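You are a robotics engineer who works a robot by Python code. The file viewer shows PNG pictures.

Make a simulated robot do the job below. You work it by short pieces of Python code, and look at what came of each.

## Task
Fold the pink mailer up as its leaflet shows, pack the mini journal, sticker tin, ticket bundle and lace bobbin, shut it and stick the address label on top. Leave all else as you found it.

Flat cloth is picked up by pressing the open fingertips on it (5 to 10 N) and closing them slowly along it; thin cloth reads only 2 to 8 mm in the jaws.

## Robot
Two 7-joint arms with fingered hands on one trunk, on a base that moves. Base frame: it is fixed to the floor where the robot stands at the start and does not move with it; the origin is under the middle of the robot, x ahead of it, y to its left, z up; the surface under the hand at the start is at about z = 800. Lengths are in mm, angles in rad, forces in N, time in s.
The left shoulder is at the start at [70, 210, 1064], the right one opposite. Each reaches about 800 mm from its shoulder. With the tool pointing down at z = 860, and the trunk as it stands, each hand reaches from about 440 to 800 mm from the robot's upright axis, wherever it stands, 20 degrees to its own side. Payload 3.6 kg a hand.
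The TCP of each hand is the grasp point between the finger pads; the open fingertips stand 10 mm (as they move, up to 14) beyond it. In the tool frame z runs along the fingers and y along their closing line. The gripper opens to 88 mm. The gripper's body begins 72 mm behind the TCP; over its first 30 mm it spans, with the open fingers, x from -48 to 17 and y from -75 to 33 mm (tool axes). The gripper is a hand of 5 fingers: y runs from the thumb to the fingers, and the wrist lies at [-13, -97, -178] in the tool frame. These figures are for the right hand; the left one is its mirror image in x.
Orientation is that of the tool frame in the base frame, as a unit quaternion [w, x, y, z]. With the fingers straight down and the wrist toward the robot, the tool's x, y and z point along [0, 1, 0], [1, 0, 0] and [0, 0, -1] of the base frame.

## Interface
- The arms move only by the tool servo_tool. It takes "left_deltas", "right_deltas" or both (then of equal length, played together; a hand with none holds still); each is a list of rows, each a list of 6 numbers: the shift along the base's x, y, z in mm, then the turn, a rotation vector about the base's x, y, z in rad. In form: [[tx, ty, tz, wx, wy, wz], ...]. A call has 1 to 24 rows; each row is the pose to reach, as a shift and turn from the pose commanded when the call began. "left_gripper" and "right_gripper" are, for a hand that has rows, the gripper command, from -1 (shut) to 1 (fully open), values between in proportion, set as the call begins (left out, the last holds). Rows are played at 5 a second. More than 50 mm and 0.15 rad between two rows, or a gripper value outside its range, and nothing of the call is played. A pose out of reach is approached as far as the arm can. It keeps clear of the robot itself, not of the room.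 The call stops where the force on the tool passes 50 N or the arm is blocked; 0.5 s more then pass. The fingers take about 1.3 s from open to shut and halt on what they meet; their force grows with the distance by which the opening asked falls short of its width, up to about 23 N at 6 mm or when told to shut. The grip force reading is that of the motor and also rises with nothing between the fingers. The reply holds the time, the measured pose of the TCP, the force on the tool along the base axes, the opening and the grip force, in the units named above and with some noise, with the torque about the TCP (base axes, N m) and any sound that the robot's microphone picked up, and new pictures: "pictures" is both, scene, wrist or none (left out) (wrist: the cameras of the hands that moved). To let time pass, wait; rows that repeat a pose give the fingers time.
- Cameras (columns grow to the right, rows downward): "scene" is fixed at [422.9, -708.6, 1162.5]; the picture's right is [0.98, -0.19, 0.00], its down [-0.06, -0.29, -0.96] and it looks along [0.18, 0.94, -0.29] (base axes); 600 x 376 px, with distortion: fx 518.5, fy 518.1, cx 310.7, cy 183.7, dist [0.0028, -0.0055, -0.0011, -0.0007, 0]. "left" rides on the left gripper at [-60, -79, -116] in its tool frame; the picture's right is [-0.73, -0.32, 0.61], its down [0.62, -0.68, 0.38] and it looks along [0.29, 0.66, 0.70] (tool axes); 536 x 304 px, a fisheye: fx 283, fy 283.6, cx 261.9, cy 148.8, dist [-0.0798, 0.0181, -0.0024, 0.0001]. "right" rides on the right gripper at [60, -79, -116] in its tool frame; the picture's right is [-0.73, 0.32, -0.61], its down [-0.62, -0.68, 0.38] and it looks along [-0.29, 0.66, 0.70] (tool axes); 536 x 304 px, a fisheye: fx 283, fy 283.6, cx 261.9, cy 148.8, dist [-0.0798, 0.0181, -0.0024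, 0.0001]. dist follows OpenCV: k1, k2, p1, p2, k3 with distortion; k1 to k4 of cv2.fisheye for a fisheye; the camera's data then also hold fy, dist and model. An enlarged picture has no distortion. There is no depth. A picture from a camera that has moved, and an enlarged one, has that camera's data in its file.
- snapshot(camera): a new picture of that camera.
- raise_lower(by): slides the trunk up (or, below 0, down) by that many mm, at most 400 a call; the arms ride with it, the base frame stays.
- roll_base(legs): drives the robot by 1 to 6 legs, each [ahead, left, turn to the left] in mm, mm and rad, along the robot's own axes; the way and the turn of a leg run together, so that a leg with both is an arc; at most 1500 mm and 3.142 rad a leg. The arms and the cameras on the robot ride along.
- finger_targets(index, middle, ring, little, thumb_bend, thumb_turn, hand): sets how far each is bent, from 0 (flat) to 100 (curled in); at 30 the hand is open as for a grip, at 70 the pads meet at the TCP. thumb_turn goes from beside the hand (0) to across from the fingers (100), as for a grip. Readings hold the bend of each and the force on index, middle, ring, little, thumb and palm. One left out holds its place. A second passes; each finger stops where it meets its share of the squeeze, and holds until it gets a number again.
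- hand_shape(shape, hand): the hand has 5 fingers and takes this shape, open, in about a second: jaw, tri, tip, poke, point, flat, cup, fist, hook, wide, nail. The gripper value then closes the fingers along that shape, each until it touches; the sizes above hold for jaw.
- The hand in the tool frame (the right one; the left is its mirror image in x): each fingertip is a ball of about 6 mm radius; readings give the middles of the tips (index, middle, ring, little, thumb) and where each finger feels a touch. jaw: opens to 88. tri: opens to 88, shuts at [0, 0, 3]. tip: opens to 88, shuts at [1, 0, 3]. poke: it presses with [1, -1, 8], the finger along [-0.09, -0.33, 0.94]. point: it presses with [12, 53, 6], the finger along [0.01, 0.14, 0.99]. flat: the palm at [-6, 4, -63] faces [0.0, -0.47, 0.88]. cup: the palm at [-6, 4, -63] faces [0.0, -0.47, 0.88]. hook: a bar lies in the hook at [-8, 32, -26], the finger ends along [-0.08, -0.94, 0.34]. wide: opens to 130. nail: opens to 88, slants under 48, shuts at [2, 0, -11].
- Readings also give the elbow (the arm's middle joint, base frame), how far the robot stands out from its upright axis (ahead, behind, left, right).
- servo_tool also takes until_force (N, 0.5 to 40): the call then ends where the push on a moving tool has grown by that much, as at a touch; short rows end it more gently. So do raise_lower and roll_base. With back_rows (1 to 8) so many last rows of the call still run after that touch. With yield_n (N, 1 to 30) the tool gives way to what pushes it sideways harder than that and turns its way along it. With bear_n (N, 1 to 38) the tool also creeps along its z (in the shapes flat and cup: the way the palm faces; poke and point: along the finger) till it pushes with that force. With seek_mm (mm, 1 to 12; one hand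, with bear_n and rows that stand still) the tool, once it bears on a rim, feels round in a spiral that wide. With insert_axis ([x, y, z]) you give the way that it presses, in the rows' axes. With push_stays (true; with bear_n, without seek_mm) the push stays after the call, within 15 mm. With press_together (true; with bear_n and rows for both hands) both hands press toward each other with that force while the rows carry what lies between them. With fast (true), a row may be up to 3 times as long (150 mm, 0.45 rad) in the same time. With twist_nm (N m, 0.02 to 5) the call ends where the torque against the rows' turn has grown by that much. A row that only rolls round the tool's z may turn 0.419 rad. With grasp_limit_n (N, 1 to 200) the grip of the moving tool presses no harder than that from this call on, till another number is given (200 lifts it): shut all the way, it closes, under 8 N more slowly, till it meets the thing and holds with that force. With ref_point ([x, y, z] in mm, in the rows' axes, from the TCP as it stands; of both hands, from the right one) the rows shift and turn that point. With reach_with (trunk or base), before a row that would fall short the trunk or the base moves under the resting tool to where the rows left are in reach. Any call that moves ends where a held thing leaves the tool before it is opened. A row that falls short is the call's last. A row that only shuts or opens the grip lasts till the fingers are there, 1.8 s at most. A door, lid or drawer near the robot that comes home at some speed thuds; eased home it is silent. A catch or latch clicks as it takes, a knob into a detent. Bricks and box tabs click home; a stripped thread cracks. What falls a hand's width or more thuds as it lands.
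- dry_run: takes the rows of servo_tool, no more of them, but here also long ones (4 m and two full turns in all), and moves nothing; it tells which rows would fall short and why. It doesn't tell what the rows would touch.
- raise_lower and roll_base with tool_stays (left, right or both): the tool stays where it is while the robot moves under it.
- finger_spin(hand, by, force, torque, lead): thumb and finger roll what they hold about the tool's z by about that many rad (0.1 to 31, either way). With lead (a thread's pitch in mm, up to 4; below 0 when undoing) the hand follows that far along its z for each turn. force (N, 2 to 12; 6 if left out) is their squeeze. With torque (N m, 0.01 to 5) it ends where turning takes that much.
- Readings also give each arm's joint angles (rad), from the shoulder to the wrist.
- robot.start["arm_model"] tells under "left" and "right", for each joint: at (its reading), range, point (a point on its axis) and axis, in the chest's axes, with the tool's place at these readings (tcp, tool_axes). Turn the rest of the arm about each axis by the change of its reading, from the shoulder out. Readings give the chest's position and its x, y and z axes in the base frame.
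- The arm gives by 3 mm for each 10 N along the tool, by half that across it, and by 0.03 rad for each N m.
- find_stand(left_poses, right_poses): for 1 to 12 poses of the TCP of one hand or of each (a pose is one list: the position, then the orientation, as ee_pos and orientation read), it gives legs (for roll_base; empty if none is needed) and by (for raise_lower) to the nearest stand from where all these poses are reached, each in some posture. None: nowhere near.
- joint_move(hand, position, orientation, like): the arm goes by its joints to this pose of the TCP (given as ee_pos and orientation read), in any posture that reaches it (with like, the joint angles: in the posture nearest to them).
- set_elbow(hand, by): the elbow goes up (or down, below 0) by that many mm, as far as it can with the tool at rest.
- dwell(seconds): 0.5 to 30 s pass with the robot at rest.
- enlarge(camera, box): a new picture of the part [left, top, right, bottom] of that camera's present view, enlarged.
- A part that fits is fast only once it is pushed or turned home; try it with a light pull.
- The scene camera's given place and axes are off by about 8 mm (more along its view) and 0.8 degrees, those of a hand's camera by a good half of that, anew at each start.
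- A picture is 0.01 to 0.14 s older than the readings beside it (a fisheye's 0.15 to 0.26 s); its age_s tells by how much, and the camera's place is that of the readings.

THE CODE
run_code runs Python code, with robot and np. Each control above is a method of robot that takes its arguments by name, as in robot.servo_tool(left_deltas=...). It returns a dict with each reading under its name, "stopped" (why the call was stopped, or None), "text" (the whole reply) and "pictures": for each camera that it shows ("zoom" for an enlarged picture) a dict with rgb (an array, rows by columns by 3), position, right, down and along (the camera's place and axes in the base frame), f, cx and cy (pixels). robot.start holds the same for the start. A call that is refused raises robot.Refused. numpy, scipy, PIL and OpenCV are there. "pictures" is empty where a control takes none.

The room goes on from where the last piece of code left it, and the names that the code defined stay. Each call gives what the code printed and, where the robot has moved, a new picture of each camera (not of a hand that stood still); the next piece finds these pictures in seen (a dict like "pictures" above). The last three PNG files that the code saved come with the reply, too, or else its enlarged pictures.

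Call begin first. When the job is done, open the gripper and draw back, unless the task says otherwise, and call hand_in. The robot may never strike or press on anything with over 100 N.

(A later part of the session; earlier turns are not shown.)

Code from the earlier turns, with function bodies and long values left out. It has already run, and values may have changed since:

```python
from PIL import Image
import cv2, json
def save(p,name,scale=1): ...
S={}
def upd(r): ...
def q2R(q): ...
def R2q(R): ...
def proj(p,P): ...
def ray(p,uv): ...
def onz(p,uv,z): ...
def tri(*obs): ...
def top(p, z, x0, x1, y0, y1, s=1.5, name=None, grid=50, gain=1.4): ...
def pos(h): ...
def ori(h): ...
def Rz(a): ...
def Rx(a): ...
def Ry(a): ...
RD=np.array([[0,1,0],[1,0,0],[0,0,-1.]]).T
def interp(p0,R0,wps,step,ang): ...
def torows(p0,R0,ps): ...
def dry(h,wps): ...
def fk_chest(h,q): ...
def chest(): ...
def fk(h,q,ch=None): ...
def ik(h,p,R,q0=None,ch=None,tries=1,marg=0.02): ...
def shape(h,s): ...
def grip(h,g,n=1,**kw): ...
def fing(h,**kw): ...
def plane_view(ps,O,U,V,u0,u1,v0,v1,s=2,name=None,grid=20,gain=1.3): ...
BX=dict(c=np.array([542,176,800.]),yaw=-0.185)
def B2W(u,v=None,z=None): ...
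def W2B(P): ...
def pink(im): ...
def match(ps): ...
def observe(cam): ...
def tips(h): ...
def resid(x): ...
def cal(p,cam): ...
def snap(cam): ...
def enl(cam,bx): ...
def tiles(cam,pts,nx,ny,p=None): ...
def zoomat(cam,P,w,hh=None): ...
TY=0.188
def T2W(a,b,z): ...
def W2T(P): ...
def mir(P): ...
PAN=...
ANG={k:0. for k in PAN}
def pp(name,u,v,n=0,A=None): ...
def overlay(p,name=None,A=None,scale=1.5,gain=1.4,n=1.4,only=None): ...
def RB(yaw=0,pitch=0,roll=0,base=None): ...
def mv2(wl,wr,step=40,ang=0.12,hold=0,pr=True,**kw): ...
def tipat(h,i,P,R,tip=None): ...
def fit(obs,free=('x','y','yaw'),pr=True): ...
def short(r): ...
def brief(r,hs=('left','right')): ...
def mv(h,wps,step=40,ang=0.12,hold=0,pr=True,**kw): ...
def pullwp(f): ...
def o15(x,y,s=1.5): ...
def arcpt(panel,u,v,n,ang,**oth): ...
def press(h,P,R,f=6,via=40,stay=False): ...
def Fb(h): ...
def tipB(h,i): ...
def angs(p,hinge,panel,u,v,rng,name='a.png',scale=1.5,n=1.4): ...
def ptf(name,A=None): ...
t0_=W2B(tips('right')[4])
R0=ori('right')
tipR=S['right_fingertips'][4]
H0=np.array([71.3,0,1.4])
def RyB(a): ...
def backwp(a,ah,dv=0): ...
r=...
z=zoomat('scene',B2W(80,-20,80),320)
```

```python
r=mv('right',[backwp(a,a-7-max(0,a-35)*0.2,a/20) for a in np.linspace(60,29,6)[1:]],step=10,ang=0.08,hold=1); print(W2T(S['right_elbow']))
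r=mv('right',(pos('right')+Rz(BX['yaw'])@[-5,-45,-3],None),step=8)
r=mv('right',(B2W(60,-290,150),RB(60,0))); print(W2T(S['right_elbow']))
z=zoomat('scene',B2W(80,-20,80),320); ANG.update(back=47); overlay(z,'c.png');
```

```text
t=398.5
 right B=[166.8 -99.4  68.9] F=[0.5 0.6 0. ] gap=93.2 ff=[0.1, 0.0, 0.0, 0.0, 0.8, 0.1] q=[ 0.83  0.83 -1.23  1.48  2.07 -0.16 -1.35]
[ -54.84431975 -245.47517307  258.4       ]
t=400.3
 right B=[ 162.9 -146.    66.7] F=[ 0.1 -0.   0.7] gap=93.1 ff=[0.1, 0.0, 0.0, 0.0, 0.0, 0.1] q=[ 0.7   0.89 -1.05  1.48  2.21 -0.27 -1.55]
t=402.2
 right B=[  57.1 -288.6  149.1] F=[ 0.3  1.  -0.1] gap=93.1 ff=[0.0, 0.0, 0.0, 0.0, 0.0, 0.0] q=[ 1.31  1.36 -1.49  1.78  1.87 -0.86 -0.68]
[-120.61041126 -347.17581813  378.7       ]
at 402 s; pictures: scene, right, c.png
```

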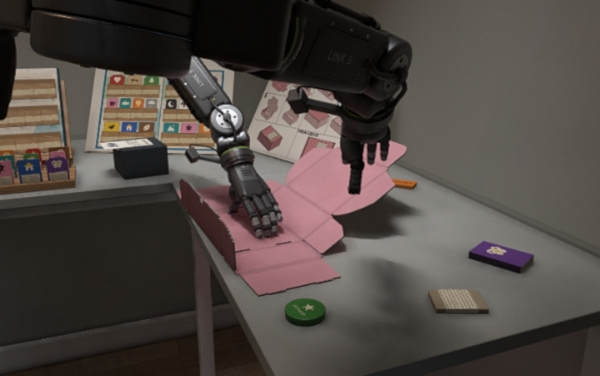

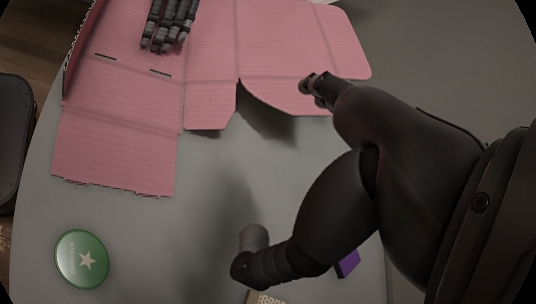

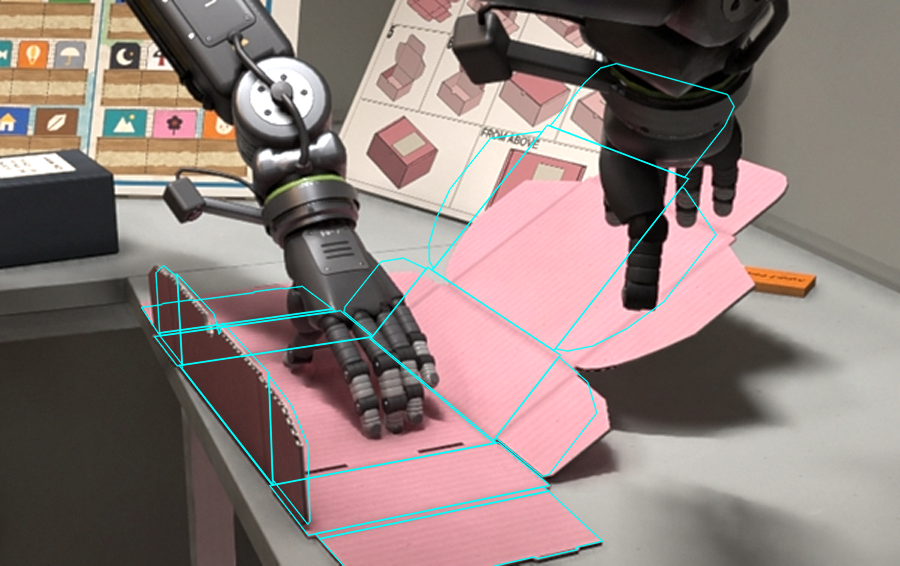

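```python
from matplotlib.path import Path
MCP=np.array([[8,27,-62],[-8,30,-63],[-22,26,-64],[-35,18,-65.]]); FL=[69,75,71,59]
def chain(a,b,r0,r1,name,st=5):
    n=max(2,int(np.linalg.norm(np.array(b)-a)/st)+1); return [(np.array(a)+(np.array(b)-np.array(a))*t,r0+(r1-r0)*t,name) for t in np.linspace(0,1,n)]
def hand_spheres(h,tp=None):
    tp=np.array(S[h+'_fingertips'] if tp is None else tp,float).copy()
    if h=='left': tp[:,0]*=-1
    out=[]
    for i,nm in enumerate(['index','middle','ring','little']):
        L=np.array([0.5,0.27,0.23])*FL[i]; d=tp[i]-MCP[i]; D=np.linalg.norm(d); e=d/D; n=np.cross([-1,0,0],e); n/=np.linalg.norm(n) # dorsal
        def ends(b): 
            a=np.array([0,b,1.8*b]); return np.cumsum(np.c_[L*np.cos(a),-L*np.sin(a)],0)
        bs=np.linspace(0,1.8,60); b=bs[np.argmin([abs(np.linalg.norm(ends(b)[-1])-D) for b in bs])]
        E=ends(b); an=-np.arctan2(E[-1,1],E[-1,0]); E=E@np.array([[np.cos(an),np.sin(an)],[-np.sin(an),np.cos(an)]])
        P=[MCP[i]]+[MCP[i]+e*x+n*y for x,y in E[:2]]+[tp[i]]
        out+=chain(P[0],P[1],8,7,nm+'P')+chain(P[1],P[2],7,6.5,nm+'M')+chain(P[2],P[3],6.5,6,nm+'D')
        out+=chain([-13+(MCP[i][0]+13)*0.55,-32,-102],MCP[i],15,10,'palm',7)
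    C=np.array([8,-32,-82.]); d=tp[4]-C; D=np.linalg.norm(d); e=d/D
    n=np.array([tp[4][0]/60,-1,0.3]); n-=e*(n@e); n/=np.linalg.norm(n); bl=np.sqrt(max(88**2-D**2,0))*0.38
    P=[C,C+d*0.38+n*bl*0.7,C+d*0.8+n*bl*0.85,tp[4]]
    out+=chain(P[0],P[1],15,11,'thenar')+chain(P[1],P[2],8,7.5,'thumbP')+chain(P[2],P[3],7.5,6,'thumbD')
    ax=np.array([0,.605,.796]); e2=np.array([0,.796,-.605])
    for t in(0,-22):
        for a in np.linspace(0,2*np.pi,12,endpoint=False): out.append((np.array([-13,-50,-116])+ax*t+27*(np.cos(a)*e2+np.sin(a)*np.array([1,0,0])),9,'wristring'))
    out.append((np.array([-13,-97,-178.]),42,'wrist'))
    out+=chain([20,-62,-128],[58,-84,-122],7,8,'camarm')+[(np.array([63,-85,-122.]),19,'cam')]
    P=np.array([o[0] for o in out]); 
    if h=='left': P[:,0]*=-1
    return P,np.array([o[1] for o in out]),[o[2] for o in out]
def pdist(name,Pb,A=None):
    R,t=ptf(name,A); Q=(Pb-t)@R; poly=np.array(PAN[name][3]); ins=Path(poly).contains_points(Q[:,:2])
    a=poly; b=np.roll(poly,-1,0); ab=b-a; tt=np.clip(((Q[:,None,:2]-a)*ab).sum(-1)/(ab*ab).sum(-1),0,1)
    de=np.linalg.norm(Q[:,None,:2]-a-tt[...,None]*ab,axis=-1).min(1); de[ins]=0
    return np.hypot(de,np.maximum(abs(Q[:,2]-1.4)-1.4,0))
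def clear(h,pose,A=None,tp=None,thr=8,hs=None,pr=True):
    P,r,nm=hs or hand_spheres(h,tp); p,R=pose; Pb=((p+P@R.T)-BX['c'])@Rz(BX['yaw']); res={}
    for k in list(PAN)+['table']:
        d=(Pb[:,2] if k=='table' else pdist(k,Pb,A))-r
        for i in np.where(d<thr)[0]:
            key=k+'/'+nm[i]; res[key]=min(res.get(key,99),round(float(d[i]),1))
    res=dict(sorted(res.items(),key=lambda x:x[1]))
    if pr: print(res)
    return res
def drawhand(p,h,im=None,scale=1.5):
    im=overlay(p) if im is None else im; P,r,nm=hand_spheres(h); W=pos(h)+P@ori(h).T; uv=(proj(p,W)+.5)*scale-.5
    for c,rr,w in zip(uv,r,W): cv2.circle(im,(int(c[0]),int(c[1])),int(rr*p['f']*scale/((w-p['position'])@p['along'])),(255,255,0),1)
    return im
fit([(z,'wingR',251,-157,1.4,o15(753,284)),(z,'lid',278,-96.8,1.4,o15(736,239)),(z,'bearR',123,-172,1.4,o15(608,416)),(z,'lid',139.5,96.8,1.4,o15(445,280)),(z,'base',37.5,-101.7,1.4,o15(441,448))],free=('back','lid','wingR'))
Image.fromarray(drawhand(z,'left',drawhand(z,'right'))).save('a.png')
```

```text
Traceback (most recent call last):
  File "code58", line 2, in <module>
    from matplotlib.path import Path
ModuleNotFoundError: No module named 'matplotlib'
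at 402 s; pictures: none, as the robot has not moved
```

```python
def inpoly(poly,Q):
    a=poly;b=np.roll(poly,-1,0); x=Q[:,0:1];y=Q[:,1:2]
    c=((a[:,1]>y)!=(b[:,1]>y))&(x<(b[:,0]-a[:,0])*(y-a[:,1])/(b[:,1]-a[:,1]+1e-12)+a[:,0]); return c.sum(1)%2==1
MCP=np.array([[8,27,-62],[-8,30,-63],[-22,26,-64],[-35,18,-65.]]); FL=[69,75,71,59]
def chain(a,b,r0,r1,name,st=5):
    n=max(2,int(np.linalg.norm(np.array(b)-a)/st)+1); return [(np.array(a)+(np.array(b)-np.array(a))*t,r0+(r1-r0)*t,name) for t in np.linspace(0,1,n)]
def hand_spheres(h,tp=None):
    tp=np.array(S[h+'_fingertips'] if tp is None else tp,float).copy()
    if h=='left': tp[:,0]*=-1
    out=[]
    for i,nm in enumerate(['index','middle','ring','little']):
        L=np.array([0.5,0.27,0.23])*FL[i]; d=tp[i]-MCP[i]; D=np.linalg.norm(d); e=d/D; n=np.cross([-1,0,0],e); n/=np.linalg.norm(n) # dorsal
        def ends(b): 
            a=np.array([0,b,1.8*b]); return np.cumsum(np.c_[L*np.cos(a),-L*np.sin(a)],0)
        bs=np.linspace(0,1.8,60); b=bs[np.argmin([abs(np.linalg.norm(ends(b)[-1])-D) for b in bs])]
        E=ends(b); an=-np.arctan2(E[-1,1],E[-1,0]); E=E@np.array([[np.cos(an),np.sin(an)],[-np.sin(an),np.cos(an)]])
        P=[MCP[i]]+[MCP[i]+e*x+n*y for x,y in E[:2]]+[tp[i]]
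        out+=chain(P[0],P[1],8,7,nm+'P')+chain(P[1],P[2],7,6.5,nm+'M')+chain(P[2],P[3],6.5,6,nm+'D')
        out+=chain([-13+(MCP[i][0]+13)*0.55,-32,-102],MCP[i],15,10,'palm',7)
    C=np.array([8,-32,-82.]); d=tp[4]-C; D=np.linalg.norm(d); e=d/D
    n=np.array([tp[4][0]/60,-1,0.3]); n-=e*(n@e); n/=np.linalg.norm(n); bl=np.sqrt(max(88**2-D**2,0))*0.38
    P=[C,C+d*0.38+n*bl*0.7,C+d*0.8+n*bl*0.85,tp[4]]
    out+=chain(P[0],P[1],15,11,'thenar')+chain(P[1],P[2],8,7.5,'thumbP')+chain(P[2],P[3],7.5,6,'thumbD')
    ax=np.array([0,.605,.796]); e2=np.array([0,.796,-.605])
    for t in(0,-22):
        for a in np.linspace(0,2*np.pi,12,endpoint=False): out.append((np.array([-13,-50,-116])+ax*t+27*(np.cos(a)*e2+np.sin(a)*np.array([1,0,0])),9,'wristring'))
    out.append((np.array([-13,-97,-178.]),42,'wrist'))
    out+=chain([20,-62,-128],[58,-84,-122],7,8,'camarm')+[(np.array([63,-85,-122.]),19,'cam')]
    P=np.array([o[0] for o in out]); 
    if h=='left': P[:,0]*=-1
    return P,np.array([o[1] for o in out]),[o[2] for o in out]
def pdist(name,Pb,A=None):
    R,t=ptf(name,A); Q=(Pb-t)@R; poly=np.array(PAN[name][3]); ins=inpoly(poly,Q)
    a=poly; b=np.roll(poly,-1,0); ab=b-a; tt=np.clip(((Q[:,None,:2]-a)*ab).sum(-1)/(ab*ab).sum(-1),0,1)
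    de=np.linalg.norm(Q[:,None,:2]-a-tt[...,None]*ab,axis=-1).min(1); de[ins]=0
    return np.hypot(de,np.maximum(abs(Q[:,2]-1.4)-1.4,0))
def clear(h,pose,A=None,tp=None,thr=8,hs=None,pr=True):
    P,r,nm=hs or hand_spheres(h,tp); p,R=pose; Pb=((p+P@R.T)-BX['c'])@Rz(BX['yaw']); res={}
    for k in list(PAN)+['table']:
        d=(Pb[:,2] if k=='table' else pdist(k,Pb,A))-r
        for i in np.where(d<thr)[0]:
            key=k+'/'+nm[i]; res[key]=min(res.get(key,99),round(float(d[i]),1))
    res=dict(sorted(res.items(),key=lambda x:x[1]))
    if pr: print(res)
    return res
def drawhand(p,h,im=None,scale=1.5):
    im=overlay(p) if im is None else im; P,r,nm=hand_spheres(h); W=pos(h)+P@ori(h).T; uv=(proj(p,W)+.5)*scale-.5
    for c,rr,w in zip(uv,r,W): cv2.circle(im,(int(c[0]),int(c[1])),int(rr*p['f']*scale/((w-p['position'])@p['along'])),(255,255,0),1)
    return im
fit([(z,'wingR',251,-157,1.4,o15(753,284)),(z,'lid',278,-96.8,1.4,o15(736,239)),(z,'bearR',123,-172,1.4,o15(608,416)),(z,'lid',139.5,96.8,1.4,o15(445,280)),(z,'base',37.5,-101.7,1.4,o15(441,448))],free=('back','lid','wingR'))
Image.fromarray(drawhand(z,'left',drawhand(z,'right'))).save('a.png')
```

```text
box T [ 79.3 173.    0. ] yaw-TY 4.5 deg {'back': np.float64(36.2), 'lid': np.float64(-8.1), 'wingR': np.float64(3.5)} res [0.1 2.6 3.6 1.7 0.2]
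at 402 s; pictures: a.png
```

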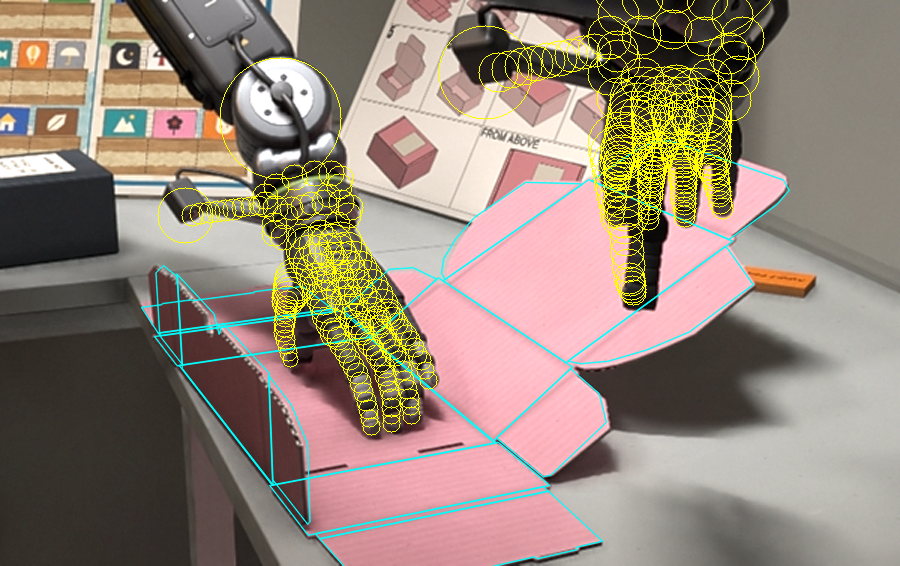

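```python
import inspect
_hs=hand_spheres
def hand_spheres(h,tp=None):
    P,r,nm=_hs(h,tp); sg=-1 if h=='left' else 1
    for i,n in enumerate(nm):
        if n=='thenar': P[i]+=[-8*sg,-3,-2]
        if n=='thumbP': P[i]+=[-3*sg,0,0]
        if n=='cam': P[i]+=[-1*sg,0,-5]
    return P,r,nm
def RF(yaw,down,roll):
    "flat-finger frame: fingers head yaw, point 'down' deg below level, roll about the fingers"
    return Rz(BX['yaw']+np.radians(yaw))@Ry(np.radians(down))@Rx(np.radians(roll))@Ry(-np.radians(38.4))@RD
fing('right',thumb_bend=100,thumb_turn=30)
for i in range(3): fing('right',thumb_bend=100,thumb_turn=30)
print(S['right_fingertips']); zoomat('scene',pos('right')+[0,0,40],200)
hs=hand_spheres('right')
def bw(th,r_,v,yaw,down,roll):
    P=np.array([71.3,v,1.4])+Ry(-np.radians(th))@np.array([r_,0,-7.5]); return tipat('right',0,B2W(P),RF(yaw,down,roll))
for th,r_,v,yaw,down,roll in[(28,115,-70,98,10,-10),(45,95,-70,100,12,-10),(65,80,-70,102,14,0),(90,66,-70,102,15,20),(110,64,-70,102,15,35),(128,64,-70,102,17,45)]:
    A=dict(ANG,back=max(th,36),lid=-8 if th<36 else 0); ps=bw(th,r_,v,yaw,down,roll); print(th,ik('right',*ps)); clear('right',ps,A,hs=hs,thr=6)
```

```text
[[9.8, 80.0, -20.0], [-8.8, 88.9, -16.9], [-27.4, 82.8, -20.1], [-45.2, 64.0, -29.7], [32.8, 34.4, -39.7]]
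28 (np.float64(47.9), array([ 1.03,  0.28, -0.8 ,  0.19,  2.  , -1.34, -2.19]))
{'wingR/indexP': 0.1, 'wingR/indexM': 0.1, 'lid/indexM': 1.0, 'lid/indexP': 1.4, 'wingR/palm': 2.5, 'lid/indexD': 3.3}
45 (np.float64(24.7), array([ 1.12,  0.31, -1.61,  0.19,  2.76, -1.39, -2.24]))
{'wingR/indexP': -6.3, 'wingR/indexM': -6.3, 'lid/indexM': -5.9, 'lid/indexD': -4.5, 'lid/indexP': -2.6, 'wingR/palm': -2.4, 'wingR/thumbD': -1.8, 'lid/middleP': 4.2, 'lid/middleM': 4.2, 'wingR/middleP': 4.3, 'wingR/middleM': 4.9, 'lid/middleD': 5.8}
65 (np.float64(9.1), array([ 1.16,  0.4 , -1.77,  0.39,  2.84, -1.39, -2.05]))
{'lid/indexM': -1.0, 'lid/indexD': -1.0, 'bearR/thumbD': -0.7, 'wingR/indexM': -0.2, 'wingR/indexP': -0.1, 'wingR/thumbD': 0.4, 'lid/indexP': 0.6, 'bearR/thumbP': 0.9, 'wingR/palm': 5.4}
90 (np.float64(0.0), array([ 1.11,  0.51, -1.67,  0.61,  2.7 , -1.39, -1.67]))
{'bearR/thumbP': -0.7, 'back/indexD': 0.1, 'lid/indexD': 0.5, 'wingR/thumbD': 1.5, 'bearR/thumbD': 2.4, 'lid/indexM': 4.4, 'back/indexM': 5.9}
110 (np.float64(0.0), array([ 1.01,  0.6 , -1.48,  0.8 ,  2.53, -1.39, -1.35]))
{'wingR/thumbD': -6.1, 'back/indexD': 0.1, 'lid/indexD': 1.4, 'wingR/thumbP': 4.1}
128 (np.float64(0.0), array([ 0.9 ,  0.66, -1.29,  0.95,  2.36, -1.39, -1.09]))
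{'wingR/thumbD': -1.1, 'back/indexD': 0.1, 'wingR/thumbP': 0.2, 'lid/indexD': 1.4, 'back/middleD': 3.0}
at 407 s; pictures: scene, right, 457_zoom.png
```

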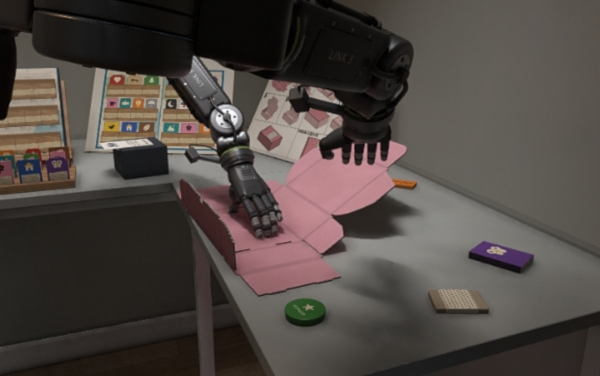

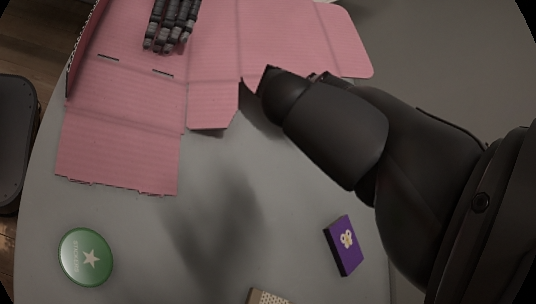

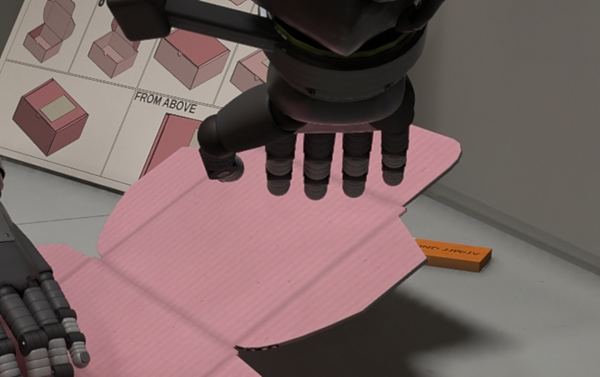

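```python
for i in range(4): fing('right',thumb_bend=85,thumb_turn=100)
print(S['right_fingertips']); zoomat('scene',pos('right')+[0,0,40],200)
def stand(a,b,hd,zc):
    return (np.r_[T2W(a,b,0)[:2],zc],Rz(TY+np.radians(hd)))
hs=hand_spheres('right')
PL=[(24,120,-65,93,8,-15),(45,100,-65,95,10,-20),(65,85,-65,96,12,-20),(90,68,-65,97,15,-20),(110,64,-65,97,17,-25),(128,64,-65,97,20,-30)]
for w in PL:
    A=dict(ANG,back=max(w[0],36),lid=-8 if w[0]<36 else 0); print(w[0],end=' '); clear('right',bw(*w),A,hs=hs,thr=5)
for st in[(-378,115,11,1120),(-330,90,11,1140),(-330,60,15,1140),(-300,60,15,1160)]:
    ch=stand(*st); print(st,[(lambda s:(s[0],s[1][3],s[1][5]))(ik('right',*bw(*w),ch=ch)) for w in PL], ik('left',B2W(-20,150,10),RB(-85,0),ch=ch))
```

```text
[[9.8, 80.0, -20.0], [-8.8, 88.9, -16.9], [-27.4, 82.8, -20.1], [-45.2, 64.0, -29.7], [44.3, 18.2, -21.7]]
24 {'table/thumbD': -0.0, 'table/thumbP': 2.4}
45 {'wingR/indexP': -7.2, 'wingR/indexM': -7.0, 'lid/indexM': -6.8, 'lid/indexP': -6.7, 'lid/indexD': -5.5, 'wingR/palm': -5.2, 'lid/middleP': 0.1, 'wingR/middleP': 0.1, 'lid/middleM': 0.3, 'lid/middleD': 2.5, 'wingR/middleM': 3.0}
65 {'lid/indexP': -4.7, 'lid/indexM': -4.7, 'wingR/indexP': -4.7, 'wingR/indexM': -4.7, 'lid/indexD': -3.5, 'wingR/palm': -0.3, 'bearR/thumbD': 2.7}
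90 {'bearR/thumbD': -7.5, 'bearR/thumbP': -5.0, 'lid/indexM': -0.0, 'lid/indexD': -0.0, 'back/indexD': 0.1, 'lid/indexP': 1.5, 'wingR/indexP': 1.6, 'wingR/indexM': 1.6, 'back/indexM': 4.0}
110 {'bearR/thumbP': -7.5, 'bearR/thumbD': -5.8, 'back/indexD': 0.1, 'lid/indexD': 1.1, 'lid/indexM': 2.6, 'back/indexM': 3.4}
128 {'bearR/thumbP': -7.5, 'bearR/thumbD': -4.6, 'back/indexD': 0.1, 'lid/indexD': 1.4, 'lid/indexM': 4.9}
(-378, 115, 11, 1120) [(np.float64(20.4), np.float64(0.19), np.float64(-1.39)), (np.float64(0.0), np.float64(0.58), np.float64(-1.38)), (np.float64(0.0), np.float64(0.97), np.float64(-1.26)), (np.float64(0.0), np.float64(1.22), np.float64(-1.15)), (np.float64(0.0), np.float64(1.37), np.float64(-1.06)), (np.float64(0.0), np.float64(1.5), np.float64(-1.02))] (np.float64(0.0), array([ 1.74,  0.75, -2.25,  1.76, -0.82,  0.58,  1.98]))
(-330, 90, 11, 1140) [(np.float64(0.0), np.float64(0.52), np.float64(-1.39)), (np.float64(0.0), np.float64(1.01), np.float64(-1.24)), (np.float64(0.0), np.float64(1.26), np.float64(-1.15)), (np.float64(0.0), np.float64(1.45), np.float64(-1.02)), (np.float64(0.0), np.float64(1.58), np.float64(-0.95)), (np.float64(0.0), np.float64(1.69), np.float64(-0.9))] (np.float64(0.0), array([ 1.71,  0.91, -2.27,  1.9 , -0.97,  0.55,  2.  ]))
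(-330, 60, 15, 1140) [(np.float64(0.0), np.float64(0.71), np.float64(-1.29)), (np.float64(0.0), np.float64(1.11), np.float64(-1.16)), (np.float64(0.0), np.float64(1.33), np.float64(-1.06)), (np.float64(0.0), np.float64(1.52), np.float64(-0.97)), (np.float64(0.0), np.float64(1.64), np.float64(-0.9)), (np.float64(0.0), np.float64(1.75), np.float64(-0.83))] (np.float64(0.0), array([ 1.66,  0.87, -2.2 ,  1.8 , -0.91,  0.64,  1.88]))
(-300, 60, 15, 1160) [(np.float64(0.0), np.float64(0.91), np.float64(-1.2)), (np.float64(0.0), np.float64(1.24), np.float64(-1.03)), (np.float64(0.0), np.float64(1.45), np.float64(-0.93)), (np.float64(0.0), np.float64(1.61), np.float64(-0.88)), (np.float64(0.0), np.float64(1.73), np.float64(-0.79)), (np.float64(0.0), np.float64(1.83), np.float64(-0.65))] (np.float64(0.0), array([ 1.65,  0.92, -2.26,  1.88, -0.96,  0.57,  1.89]))
at 411 s; pictures: scene, right, 463_zoom.png
```

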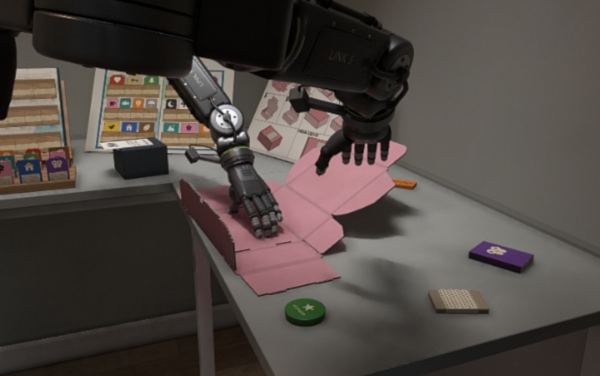

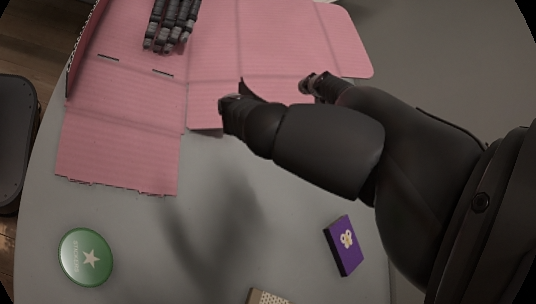

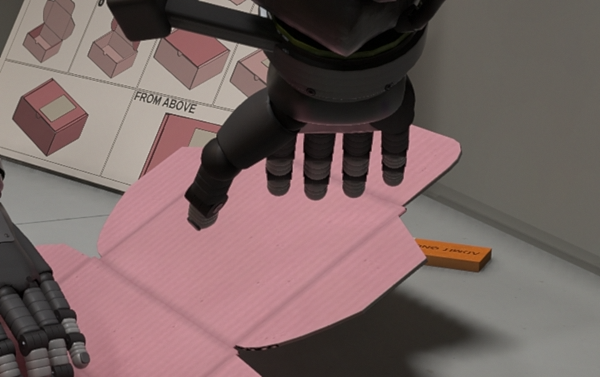

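```python
shape('right','point'); shape('right','point')
for i in range(4): fing('right',index=0,middle=0,ring=0,little=0)
print(S['right_fingertips']); z1=zoomat('scene',pos('right')+[0,0,40],200); Image.fromarray(drawhand(z1,'right')).save('a.png')
r=mv('left',(pos('left')+[0,0,110],None),pr=False)
def drive_to(a,b,hd,**kw):
    x,y,th=S['robot x, y, heading']; tg=T2W(a,b,0)[:2]; dl=Rz(th).T@np.r_[tg-[x,y],0]; dth=TY+np.radians(hd)-th
    dl=Rz(-dth/2)@dl*((dth/2)/np.sin(dth/2) if abs(dth)>1e-4 else 1)
    r=upd(robot.roll_base(legs=[[float(dl[0]),float(dl[1]),float(dth)]],**kw)); x,y,th=S['robot x, y, heading']
    print('robot',np.round(W2T([x,y,0])[:2]),round(np.degrees(th-TY),1),'chest z',S['chest position'][2],r['stopped']); return r
r=drive_to(-330,70,12,tool_stays='both'); brief(r)
r=upd(robot.raise_lower(by=1145-S['chest position'][2],tool_stays='both')); brief(r); print(S['chest position'],W2T(S['left_elbow']),W2T(S['right_elbow']))
hs=hand_spheres('right')
PL=[(22,125,-65,93,8,-12),(40,105,-65,95,10,-15),(65,85,-65,96,12,-15),(90,68,-65,97,15,-15),(110,64,-65,97,17,-25),(128,64,-65,97,20,-30)]
for w in PL:
    A=dict(ANG,back=max(w[0],36),lid=-8 if w[0]<36 else 0); print(w[0],end=' '); clear('right',bw(*w),A,hs=hs,thr=5)
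```

```text
[[10.2, 82.4, -21.5], [-9.6, 90.3, -15.7], [-27.5, 82.5, -19.6], [-44.9, 65.7, -31.9], [14.2, 25.8, -23.7]]
robot [-328.   73.] 11.7 chest z 1207.0 None
t=422.5
 left B=[ 2.5  2.5 98.8] F=[-0.1  0.3 -0.4] gap=130.0 ff=[0.1, 0.0, 0.1, 0.0, 0.0, 0.1] q=[ 1.89  0.4  -2.44  1.88 -0.57  0.25  2.02]
 right B=[  58.  -289.5  150. ] F=[ 0.6 -0.2 -0.1] gap=40.0 ff=[0.0, 0.0, 0.0, 0.0, 0.0, 0.0] q=[ 1.28  1.43 -1.51  2.05  1.66 -0.77 -0.39]
t=424.1
 left B=[ 2.9  2.3 99.3] F=[ 1.1 -0.4  0.4] gap=130.0 ff=[0.1, 0.1, 0.0, 0.0, 0.0, 0.1] q=[ 2.05  0.44 -2.41  1.95 -0.54  0.33  2.08]
 right B=[  58.  -289.7  150. ] F=[ 0.2 -0.4  0.7] gap=39.6 ff=[0.0, 0.0, 0.0, 0.1, 0.1, 0.0] q=[ 1.37  1.45 -1.41  2.09  1.74 -0.93 -0.36]
[94.4, 8.1, 1147.1] [-68.65856124 454.54092442 458.9       ] [ -88.36834861 -401.35634412  338.2       ]
22 {'table/thumbD': 4.2, 'table/thumbP': 4.8}
40 {'wingR/indexP': -7.0, 'wingR/indexM': -7.0, 'lid/indexM': -6.6, 'lid/indexP': -6.4, 'wingR/palm': -6.1, 'lid/indexD': -4.8, 'wingR/middleP': 0.1, 'lid/middleP': 2.0, 'lid/middleM': 2.6, 'wingR/middleM': 4.4, 'lid/middleD': 4.9}
65 {'lid/indexP': -3.1, 'lid/indexM': -3.1, 'wingR/indexP': -3.1, 'wingR/indexM': -3.1, 'lid/indexD': -2.4, 'wingR/palm': 0.3}
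90 {'back/indexD': 0.1, 'lid/indexD': 0.1, 'lid/indexM': 0.8, 'lid/indexP': 2.7, 'wingR/indexP': 2.8, 'wingR/indexM': 2.8, 'back/indexM': 3.9}
110 {'back/indexD': 0.1, 'lid/indexD': 1.2, 'lid/indexM': 2.8, 'back/indexM': 3.3}
128 {'back/indexD': 0.1, 'lid/indexD': 1.4, 'lid/indexM': 5.0}
at 424 s; pictures: scene, right, left, a.png
```

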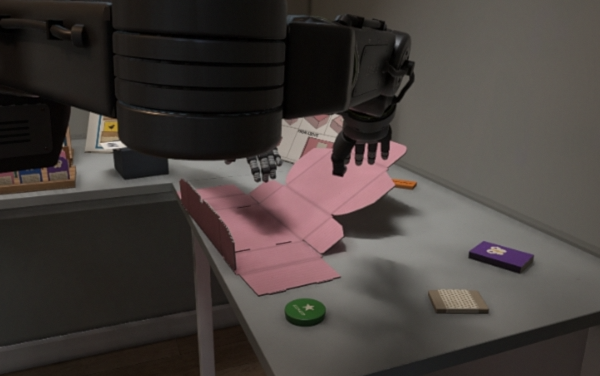

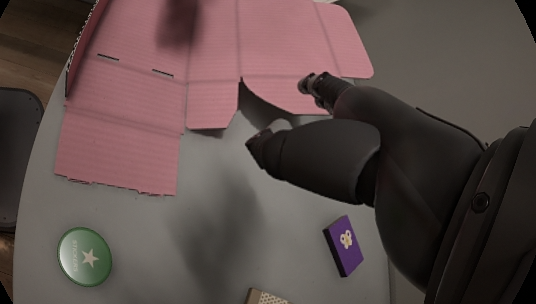

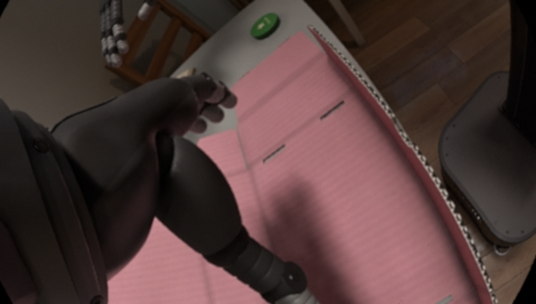

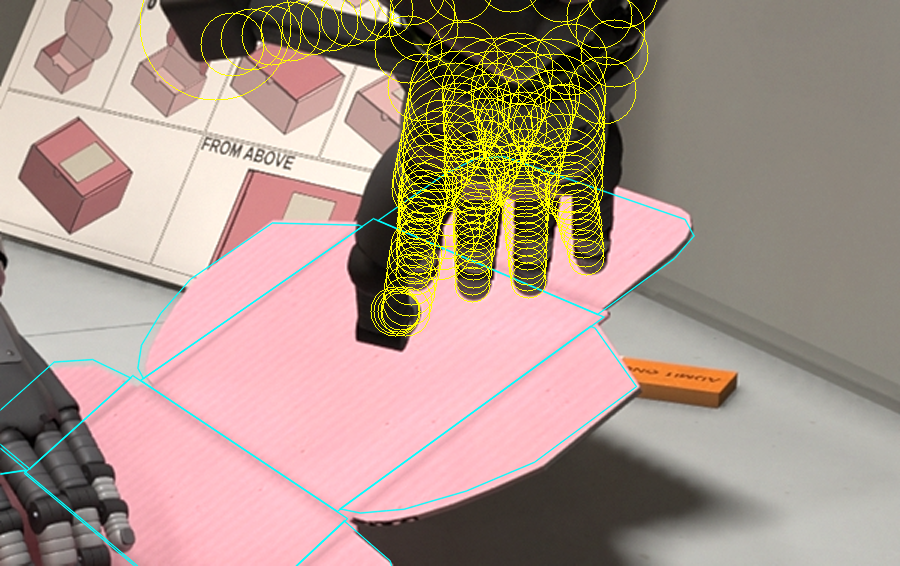

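```python
def press(h,P,R,f=6,via=40,stay=False,hold=5):
    mv(h,[(np.array(P)+[0,0,via],R),(np.array(P)+[0,0,6],R)],pr=False)
    mv(h,(np.array(P)+[0,0,-10],R),step=3,until_force=2,pr=False)
    r=mv(h,(pos(h),None),hold=hold,bear_n=f,**({'push_stays':True} if stay else {})); return r
press('left',B2W(-8,0,-3),RB(-85,0.9),16,via=40)
w0=(23,128,-65,93,8,-12); p_in,R_in=bw(*w0); dv=Rz(BX['yaw'])@[0,1,0]
r=mv('right',[(p_in-dv*130+[0,0,90],R_in),(p_in-dv*125+[0,0,3],R_in)],step=25,hold=1)
z=zoomat('scene',B2W(130,-120,50),240); Image.fromarray(drawhand(z,'right')).save('a.png'); print(W2T(S['right_elbow']))
```

```text
t=428.4
 left B=[-8.9  0.  -4.4] F=[-0.6  4.  15.8] gap=130.1 ff=[0.1, 7.8, 0.1, 0.0, 7.4, 0.1] q=[ 1.78  0.37 -2.46  1.85 -0.59  0.16  1.97]
t=430.9
 right B=[ 217.4 -247.1   37.7] F=[-0.7  0.2  0.4] gap=40.1 ff=[0.1, 0.1, 0.0, 0.1, 0.0, 0.0] q=[ 1.18  0.62 -1.55  0.5   2.81 -1.43 -2.14]
  right hand out of reach, approached as far as the arm can: row 11 (row 11: joint 5, 6 at its end (1 is at the shoulder); short by 22.0 mm and 0.0 rad)
Traceback (most recent call last):
  File "code63", line 8, in <module>
    r=mv('right',[(p_in-dv*130+[0,0,90],R_in),(p_in-dv*125+[0,0,3],R_in)],step=25,hold=1)
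  File "code23", line 20, in mv
    if short(r): raise RuntimeError('short')
                 ^^^^^^^^^^^^^^^^^^^^^^^^^^^
RuntimeError: short
at 431 s; pictures: scene, right, left
```

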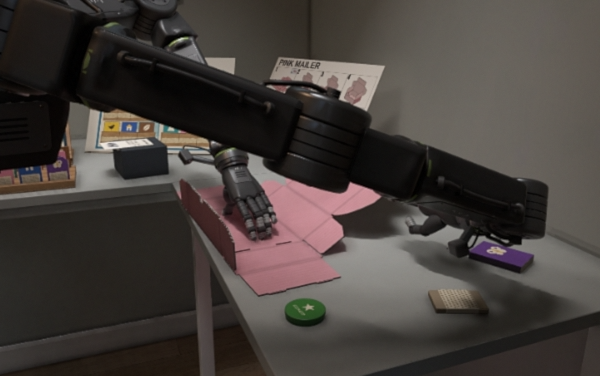

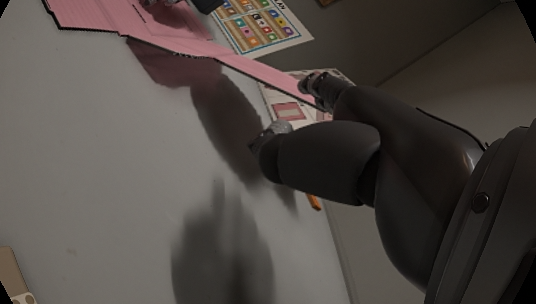

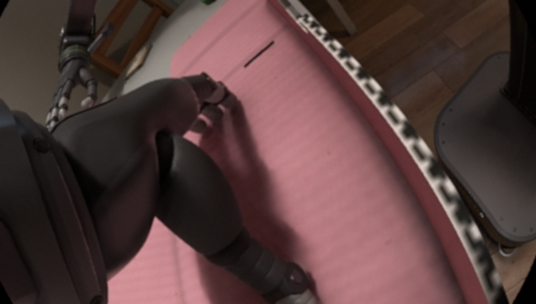

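```python
print(tipB('right',0))
path=[(23,128,-190,80,9,-8),(23,128,-130,84,9,-10),(23,128,-65,88,9,-12),(40,105,-65,92,10,-15)]
for w in path: 
    print(ik('right',*bw(*w))); clear('right',bw(*w),hs=hs,thr=5)
r=mv('right',[bw(*w) for w in path[:3]],step=15,ang=0.08,hold=1)
z=zoomat('scene',B2W(130,-120,50),240); Image.fromarray(drawhand(z,'right')).save('a.png'); print(W2T(S['right_elbow']))
```

```text
[ 190.8 -189.7   92. ]
(np.float64(0.0), array([ 0.83,  0.75, -0.99,  0.85,  2.4 , -1.13, -1.88]))
{}
(np.float64(0.0), array([ 0.9 ,  0.65, -1.09,  0.84,  2.42, -1.08, -1.91]))
{}
(np.float64(0.0), array([ 0.87,  0.46, -0.86,  0.77,  2.12, -1.14, -1.86]))
{}
(np.float64(0.0), array([ 0.82,  0.58, -0.89,  1.04,  2.11, -1.09, -1.79]))
{'wingR/palm': -11.2, 'wingR/littleP': -8.0, 'wingR/littleM': -7.0, 'lid/ringM': -6.8, 'lid/ringD': -6.5, 'lid/middleD': -6.0, 'lid/ringP': -6.0, 'wingR/ringP': -6.0, 'wingR/ringM': -6.0, 'lid/littleM': -5.7, 'lid/littleD': -5.7, 'lid/middleM': -4.2, 'lid/indexD': -2.7, 'wingR/littleD': -2.4, 'lid/middleP': -1.8, 'wingR/middleP': -1.2, 'wingR/middleM': 0.2, 'wingR/indexP': 1.8, 'lid/indexM': 2.3, 'lid/littleP': 4.5}
t=434.5
 right B=[ 211.3 -124.9   -8. ] F=[ 0.   0.1 -0.1] gap=40.1 ff=[0.1, 0.0, 0.0, 0.1, 0.0, 0.0] q=[ 0.97  0.53 -1.18  0.81  2.42 -1.03 -1.92]
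[  41.39218027 -203.52203176  197.8       ]
at 435 s; pictures: scene, right, a.png
```

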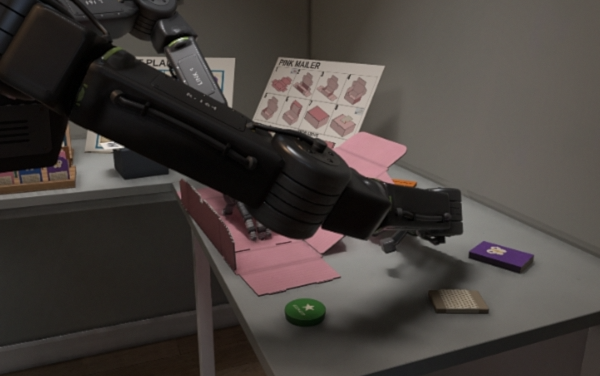

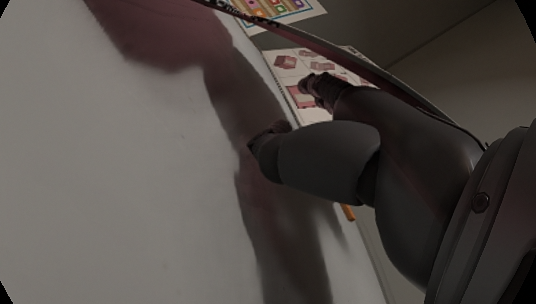

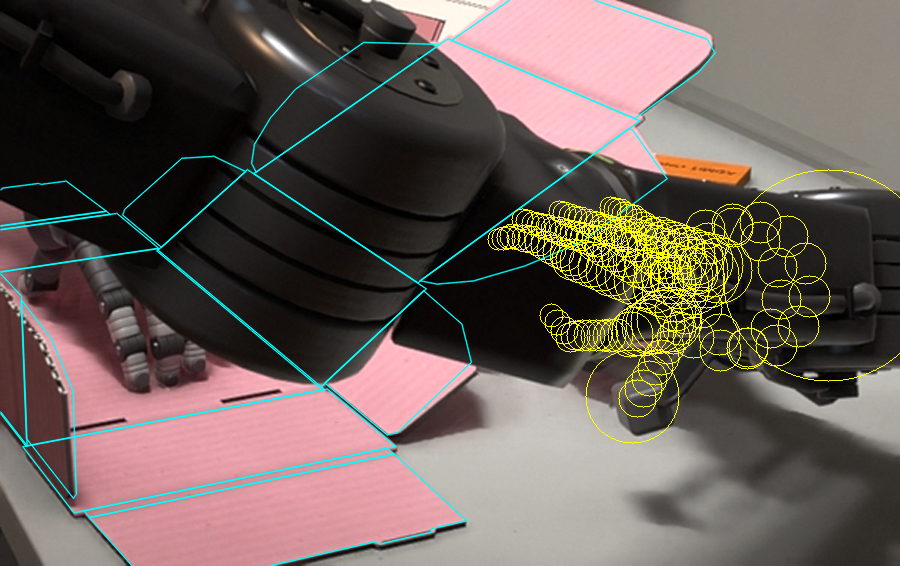

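```python
PL2=[(40,105,-65,92,10,-15),(52,95,-62,95,11,-15),(65,85,-60,97,12,-15),(78,75,-60,98,14,-15),(90,66,-60,99,15,-15)]
for w in PL2:
    r=mv('right',[bw(*w)],step=8,ang=0.06,hold=2,pr=False); print(w[0],tipB('right',0),Fb('right'),S['right_finger forces'],Fb('left'),W2B(pos('left')).round(1),W2T(S['right_elbow']).round())
ANG.update(back=90,lid=0)
z=zoomat('scene',B2W(60,-60,110),340); overlay(z,'a.png'); overlay(snap('left'),'b.png');
```

```text
40 [160.  -67.2  64.4] [0.9 1.2 0.2] [0.3, 0.0, 0.0, 0.0, 0.0, 0.5] [ 0.3 -1.7 16.2] [-7.5 -0.1 -4.7] [  35. -235.  204.]
52 [159.5 -66.9  61.7] [ 0.3  0.2 -1.3] [0.2, 0.0, 0.0, 0.0, 0.0, 0.5] [ 0.4 -2.   7.4] [-6.6 -1.8 -2.3] [  34. -234.  201.]
65 [114.7 -60.2  70.4] [ 1.6 -0.9 -1.5] [1.6, 0.0, 0.0, 0.0, 0.0, 0.0] [-0.8 -1.1  3.8] [-8.2  0.4 -4.4] [  26. -259.  210.]
78 [ 99.8 -57.8  86.9] [ 0.3  0.2 -1.8] [1.8, 0.0, 0.0, 0.0, 0.0, 0.0] [-1.4  0.2  3.2] [-8.4  0.4 -4.5] [  20. -277.  219.]
90 [ 70.5 -63.8  52.1] [ 0.7  0.3 -1.4] [1.8, 0.0, 0.0, 0.1, 0.1, 0.0] [-1.1 -0.6  3.3] [-8.2  0.4 -4.4] [  14. -285.  217.]
at 443 s; pictures: scene, right, a.png, b.png
```

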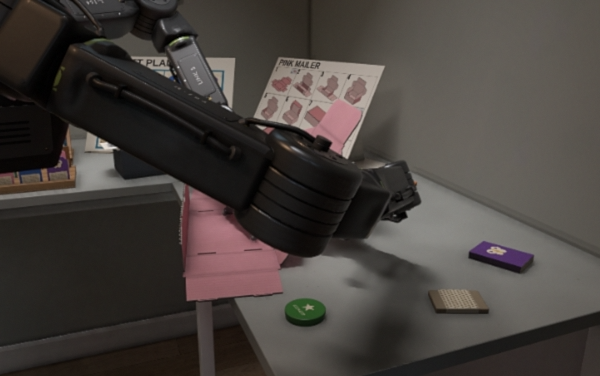

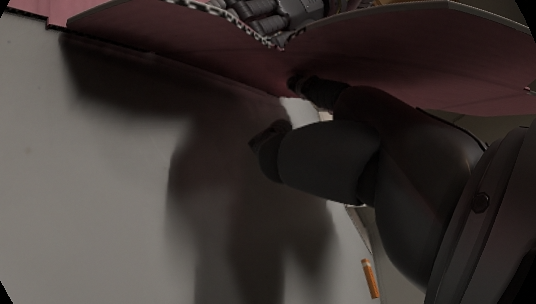

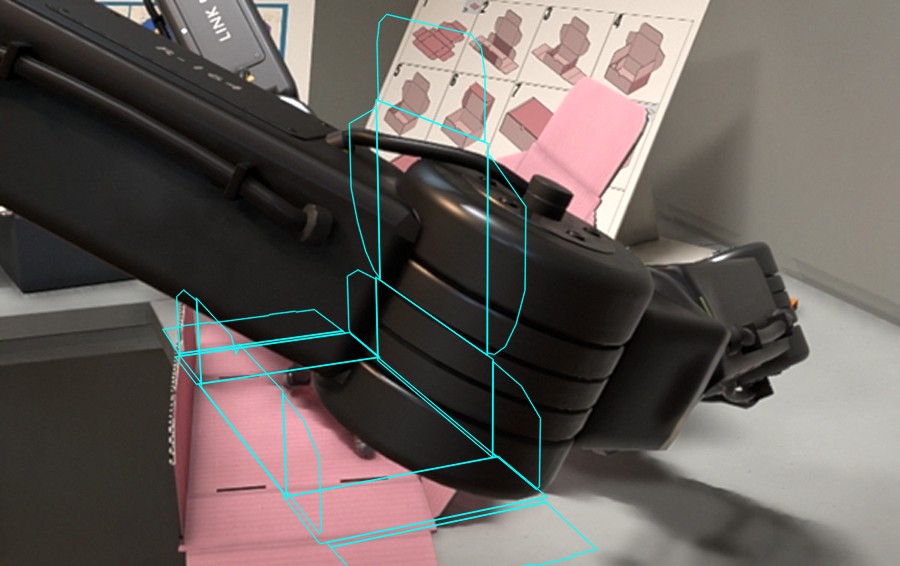

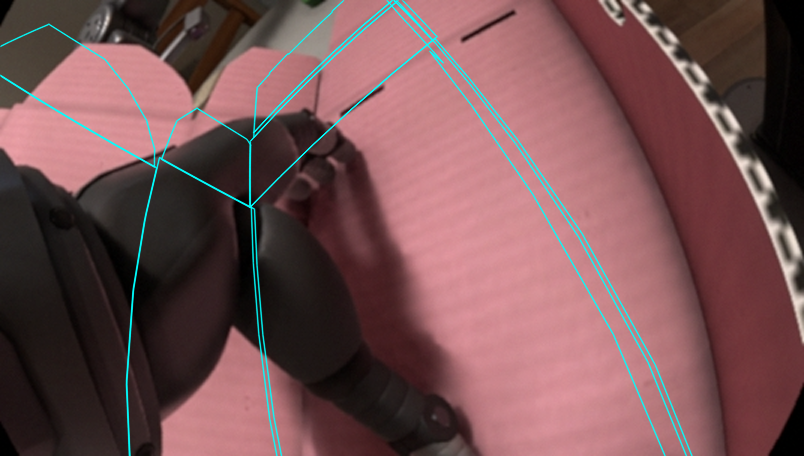

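```python
print(r['text'])
zl=snap('left'); zr=snap('right')
save(zoomat('scene',B2W(-20,-120,20),200),'a.png',1.5)
```

```text
time_s: 442.7
left_ee_pos: [463.6, 183.0, 795.6]
left_orientation: [0.01, 0.984, 0.176, 0.005]
left_force: [-0.9, -0.9, 3.3]
left_mean force: [-1.28, -0.8, 3.58]
left_torque: [0.09, 0.02, 0.02]
left_finger_gap: 129.8
left_finger_force: 0.0
left_shape: wide
left_bend: [13.0, 15.0, 12.0, 0.0, 0.0, 100.0]
left_finger forces: [0.1, 0.8, 0.2, 0.0, 2.0, 0.0]
left_fingertips: [[-4.6, 69.7, -12.0], [8.5, 70.5, -11.2], [23.0, 71.0, -14.0], [38.7, 64.9, -32.0], [1.5, -71.4, -13.6]]
left_touch: [-, [6.6, 73.6, -5.3], -, -, [1.3, -71.5, -8.8]]
left_joint angles: [1.792, 0.372, -2.461, 1.857, -0.583, 0.157, 1.972]
left_elbow: [304.4, 429.7, 1186.8]
right_ee_pos: [612.0, 97.2, 812.5]
right_orientation: [0.073, -0.262, 0.937, 0.219]
right_force: [0.6, 0.5, -1.4]
right_mean force: [1.39, 0.06, -0.83]
right_torque: [-0.09, -0.04, -0.05]
right_finger_gap: 37.0
right_finger_force: 0.9
right_shape: fingers
right_bend: [1.0, 0.0, 0.0, 0.0, 100.0, 60.0]
right_finger forces: [1.8, 0.0, 0.0, 0.1, 0.1, 0.0]
right_fingertips: [[16.9, 78.1, -16.5], [-9.2, 88.6, -16.1], [-27.5, 82.5, -19.6], [-44.9, 65.7, -31.9], [14.2, 25.8, -23.7]]
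right_touch: [[21.2, 83.8, -16.8], -, -, -, -]
right_joint angles: [0.937, 0.824, -1.272, 1.452, 2.262, -0.887, -1.738]
right_elbow: [493.2, -277.0, 1016.6]
right joints allow a turn about the tool's z of: [0.873, -2.094]
trunk travel left (down, up): [-683.0, 257.0]
robot x, y, heading: [89.7, 10.3, 0.393]
stands out: [552.0, 267.0, 375.0, 489.0]
chest position: [94.9, 8.1, 1145.3]
chest axes: [[0.9213, 0.3889, -0.003], [-0.3889, 0.9213, 0.0007], [0.003, 0.0006, 1.0]]
at 443 s; pictures: a.png
```

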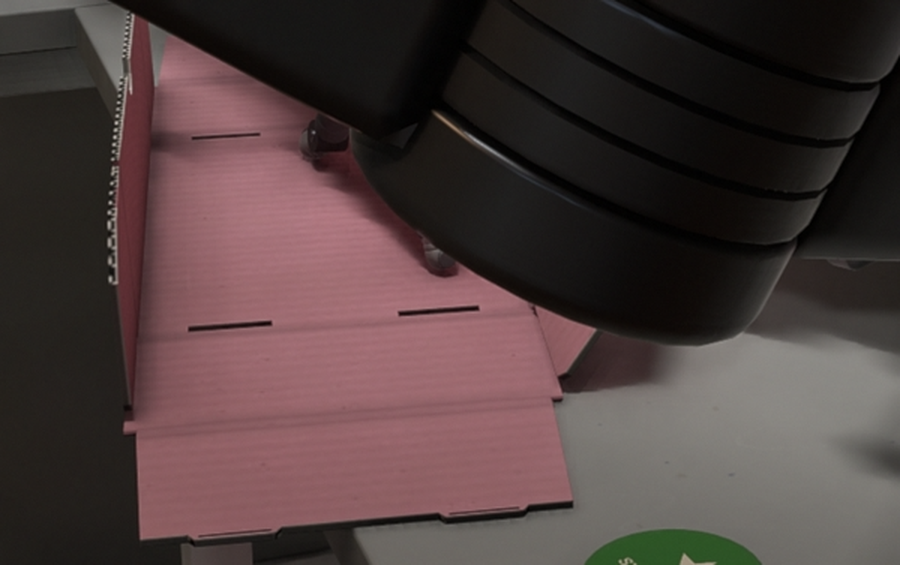

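```python
z=zoomat('scene',B2W(-20,-120,20),200); BX['yaw']=TY-0.2; ANG.update(back=55)
fit([(z,'base',37.5,-101.7,1.4,o15(438,311)),(z,'base',-37.5,-101.7,1.4,o15(230,326)),(z,'base',-37.5,101.7,1.4,o15(226,135)),(z,'innerR',66,-250.5,1.4,o15(573,501)),(z,'innerR',-66,-250.5,1.4,o15(140,538))],free=('x','y','yaw'))
r=mv('left',(pos('left'),None),hold=5,bear_n=14)
print(tipB('left',1),tipB('left',4),tipB('right',0))
overlay(z,'a.png'); overlay(snap('left'),'b.png'); overlay(snap('right'),'c.png');
```

```text
box T [ 49.6 173.3   0. ] yaw-TY -10.5 deg {} res [0.2 0.2 0.5 0.5 0.3]
t=444.8
 left B=[21.1  3.3 -3.7] F=[-1.   1.3 12.5] gap=129.8 ff=[0.0, 5.0, 0.5, 0.8, 7.3, 0.0] q=[ 1.79  0.37 -2.46  1.85 -0.58  0.16  1.97]
[ 53.2 -61.2   9.3] [-3.7 69.3  8.2] [118.3 -33.7  65.3]
at 445 s; pictures: scene, right, a.png, b.png, c.png
```

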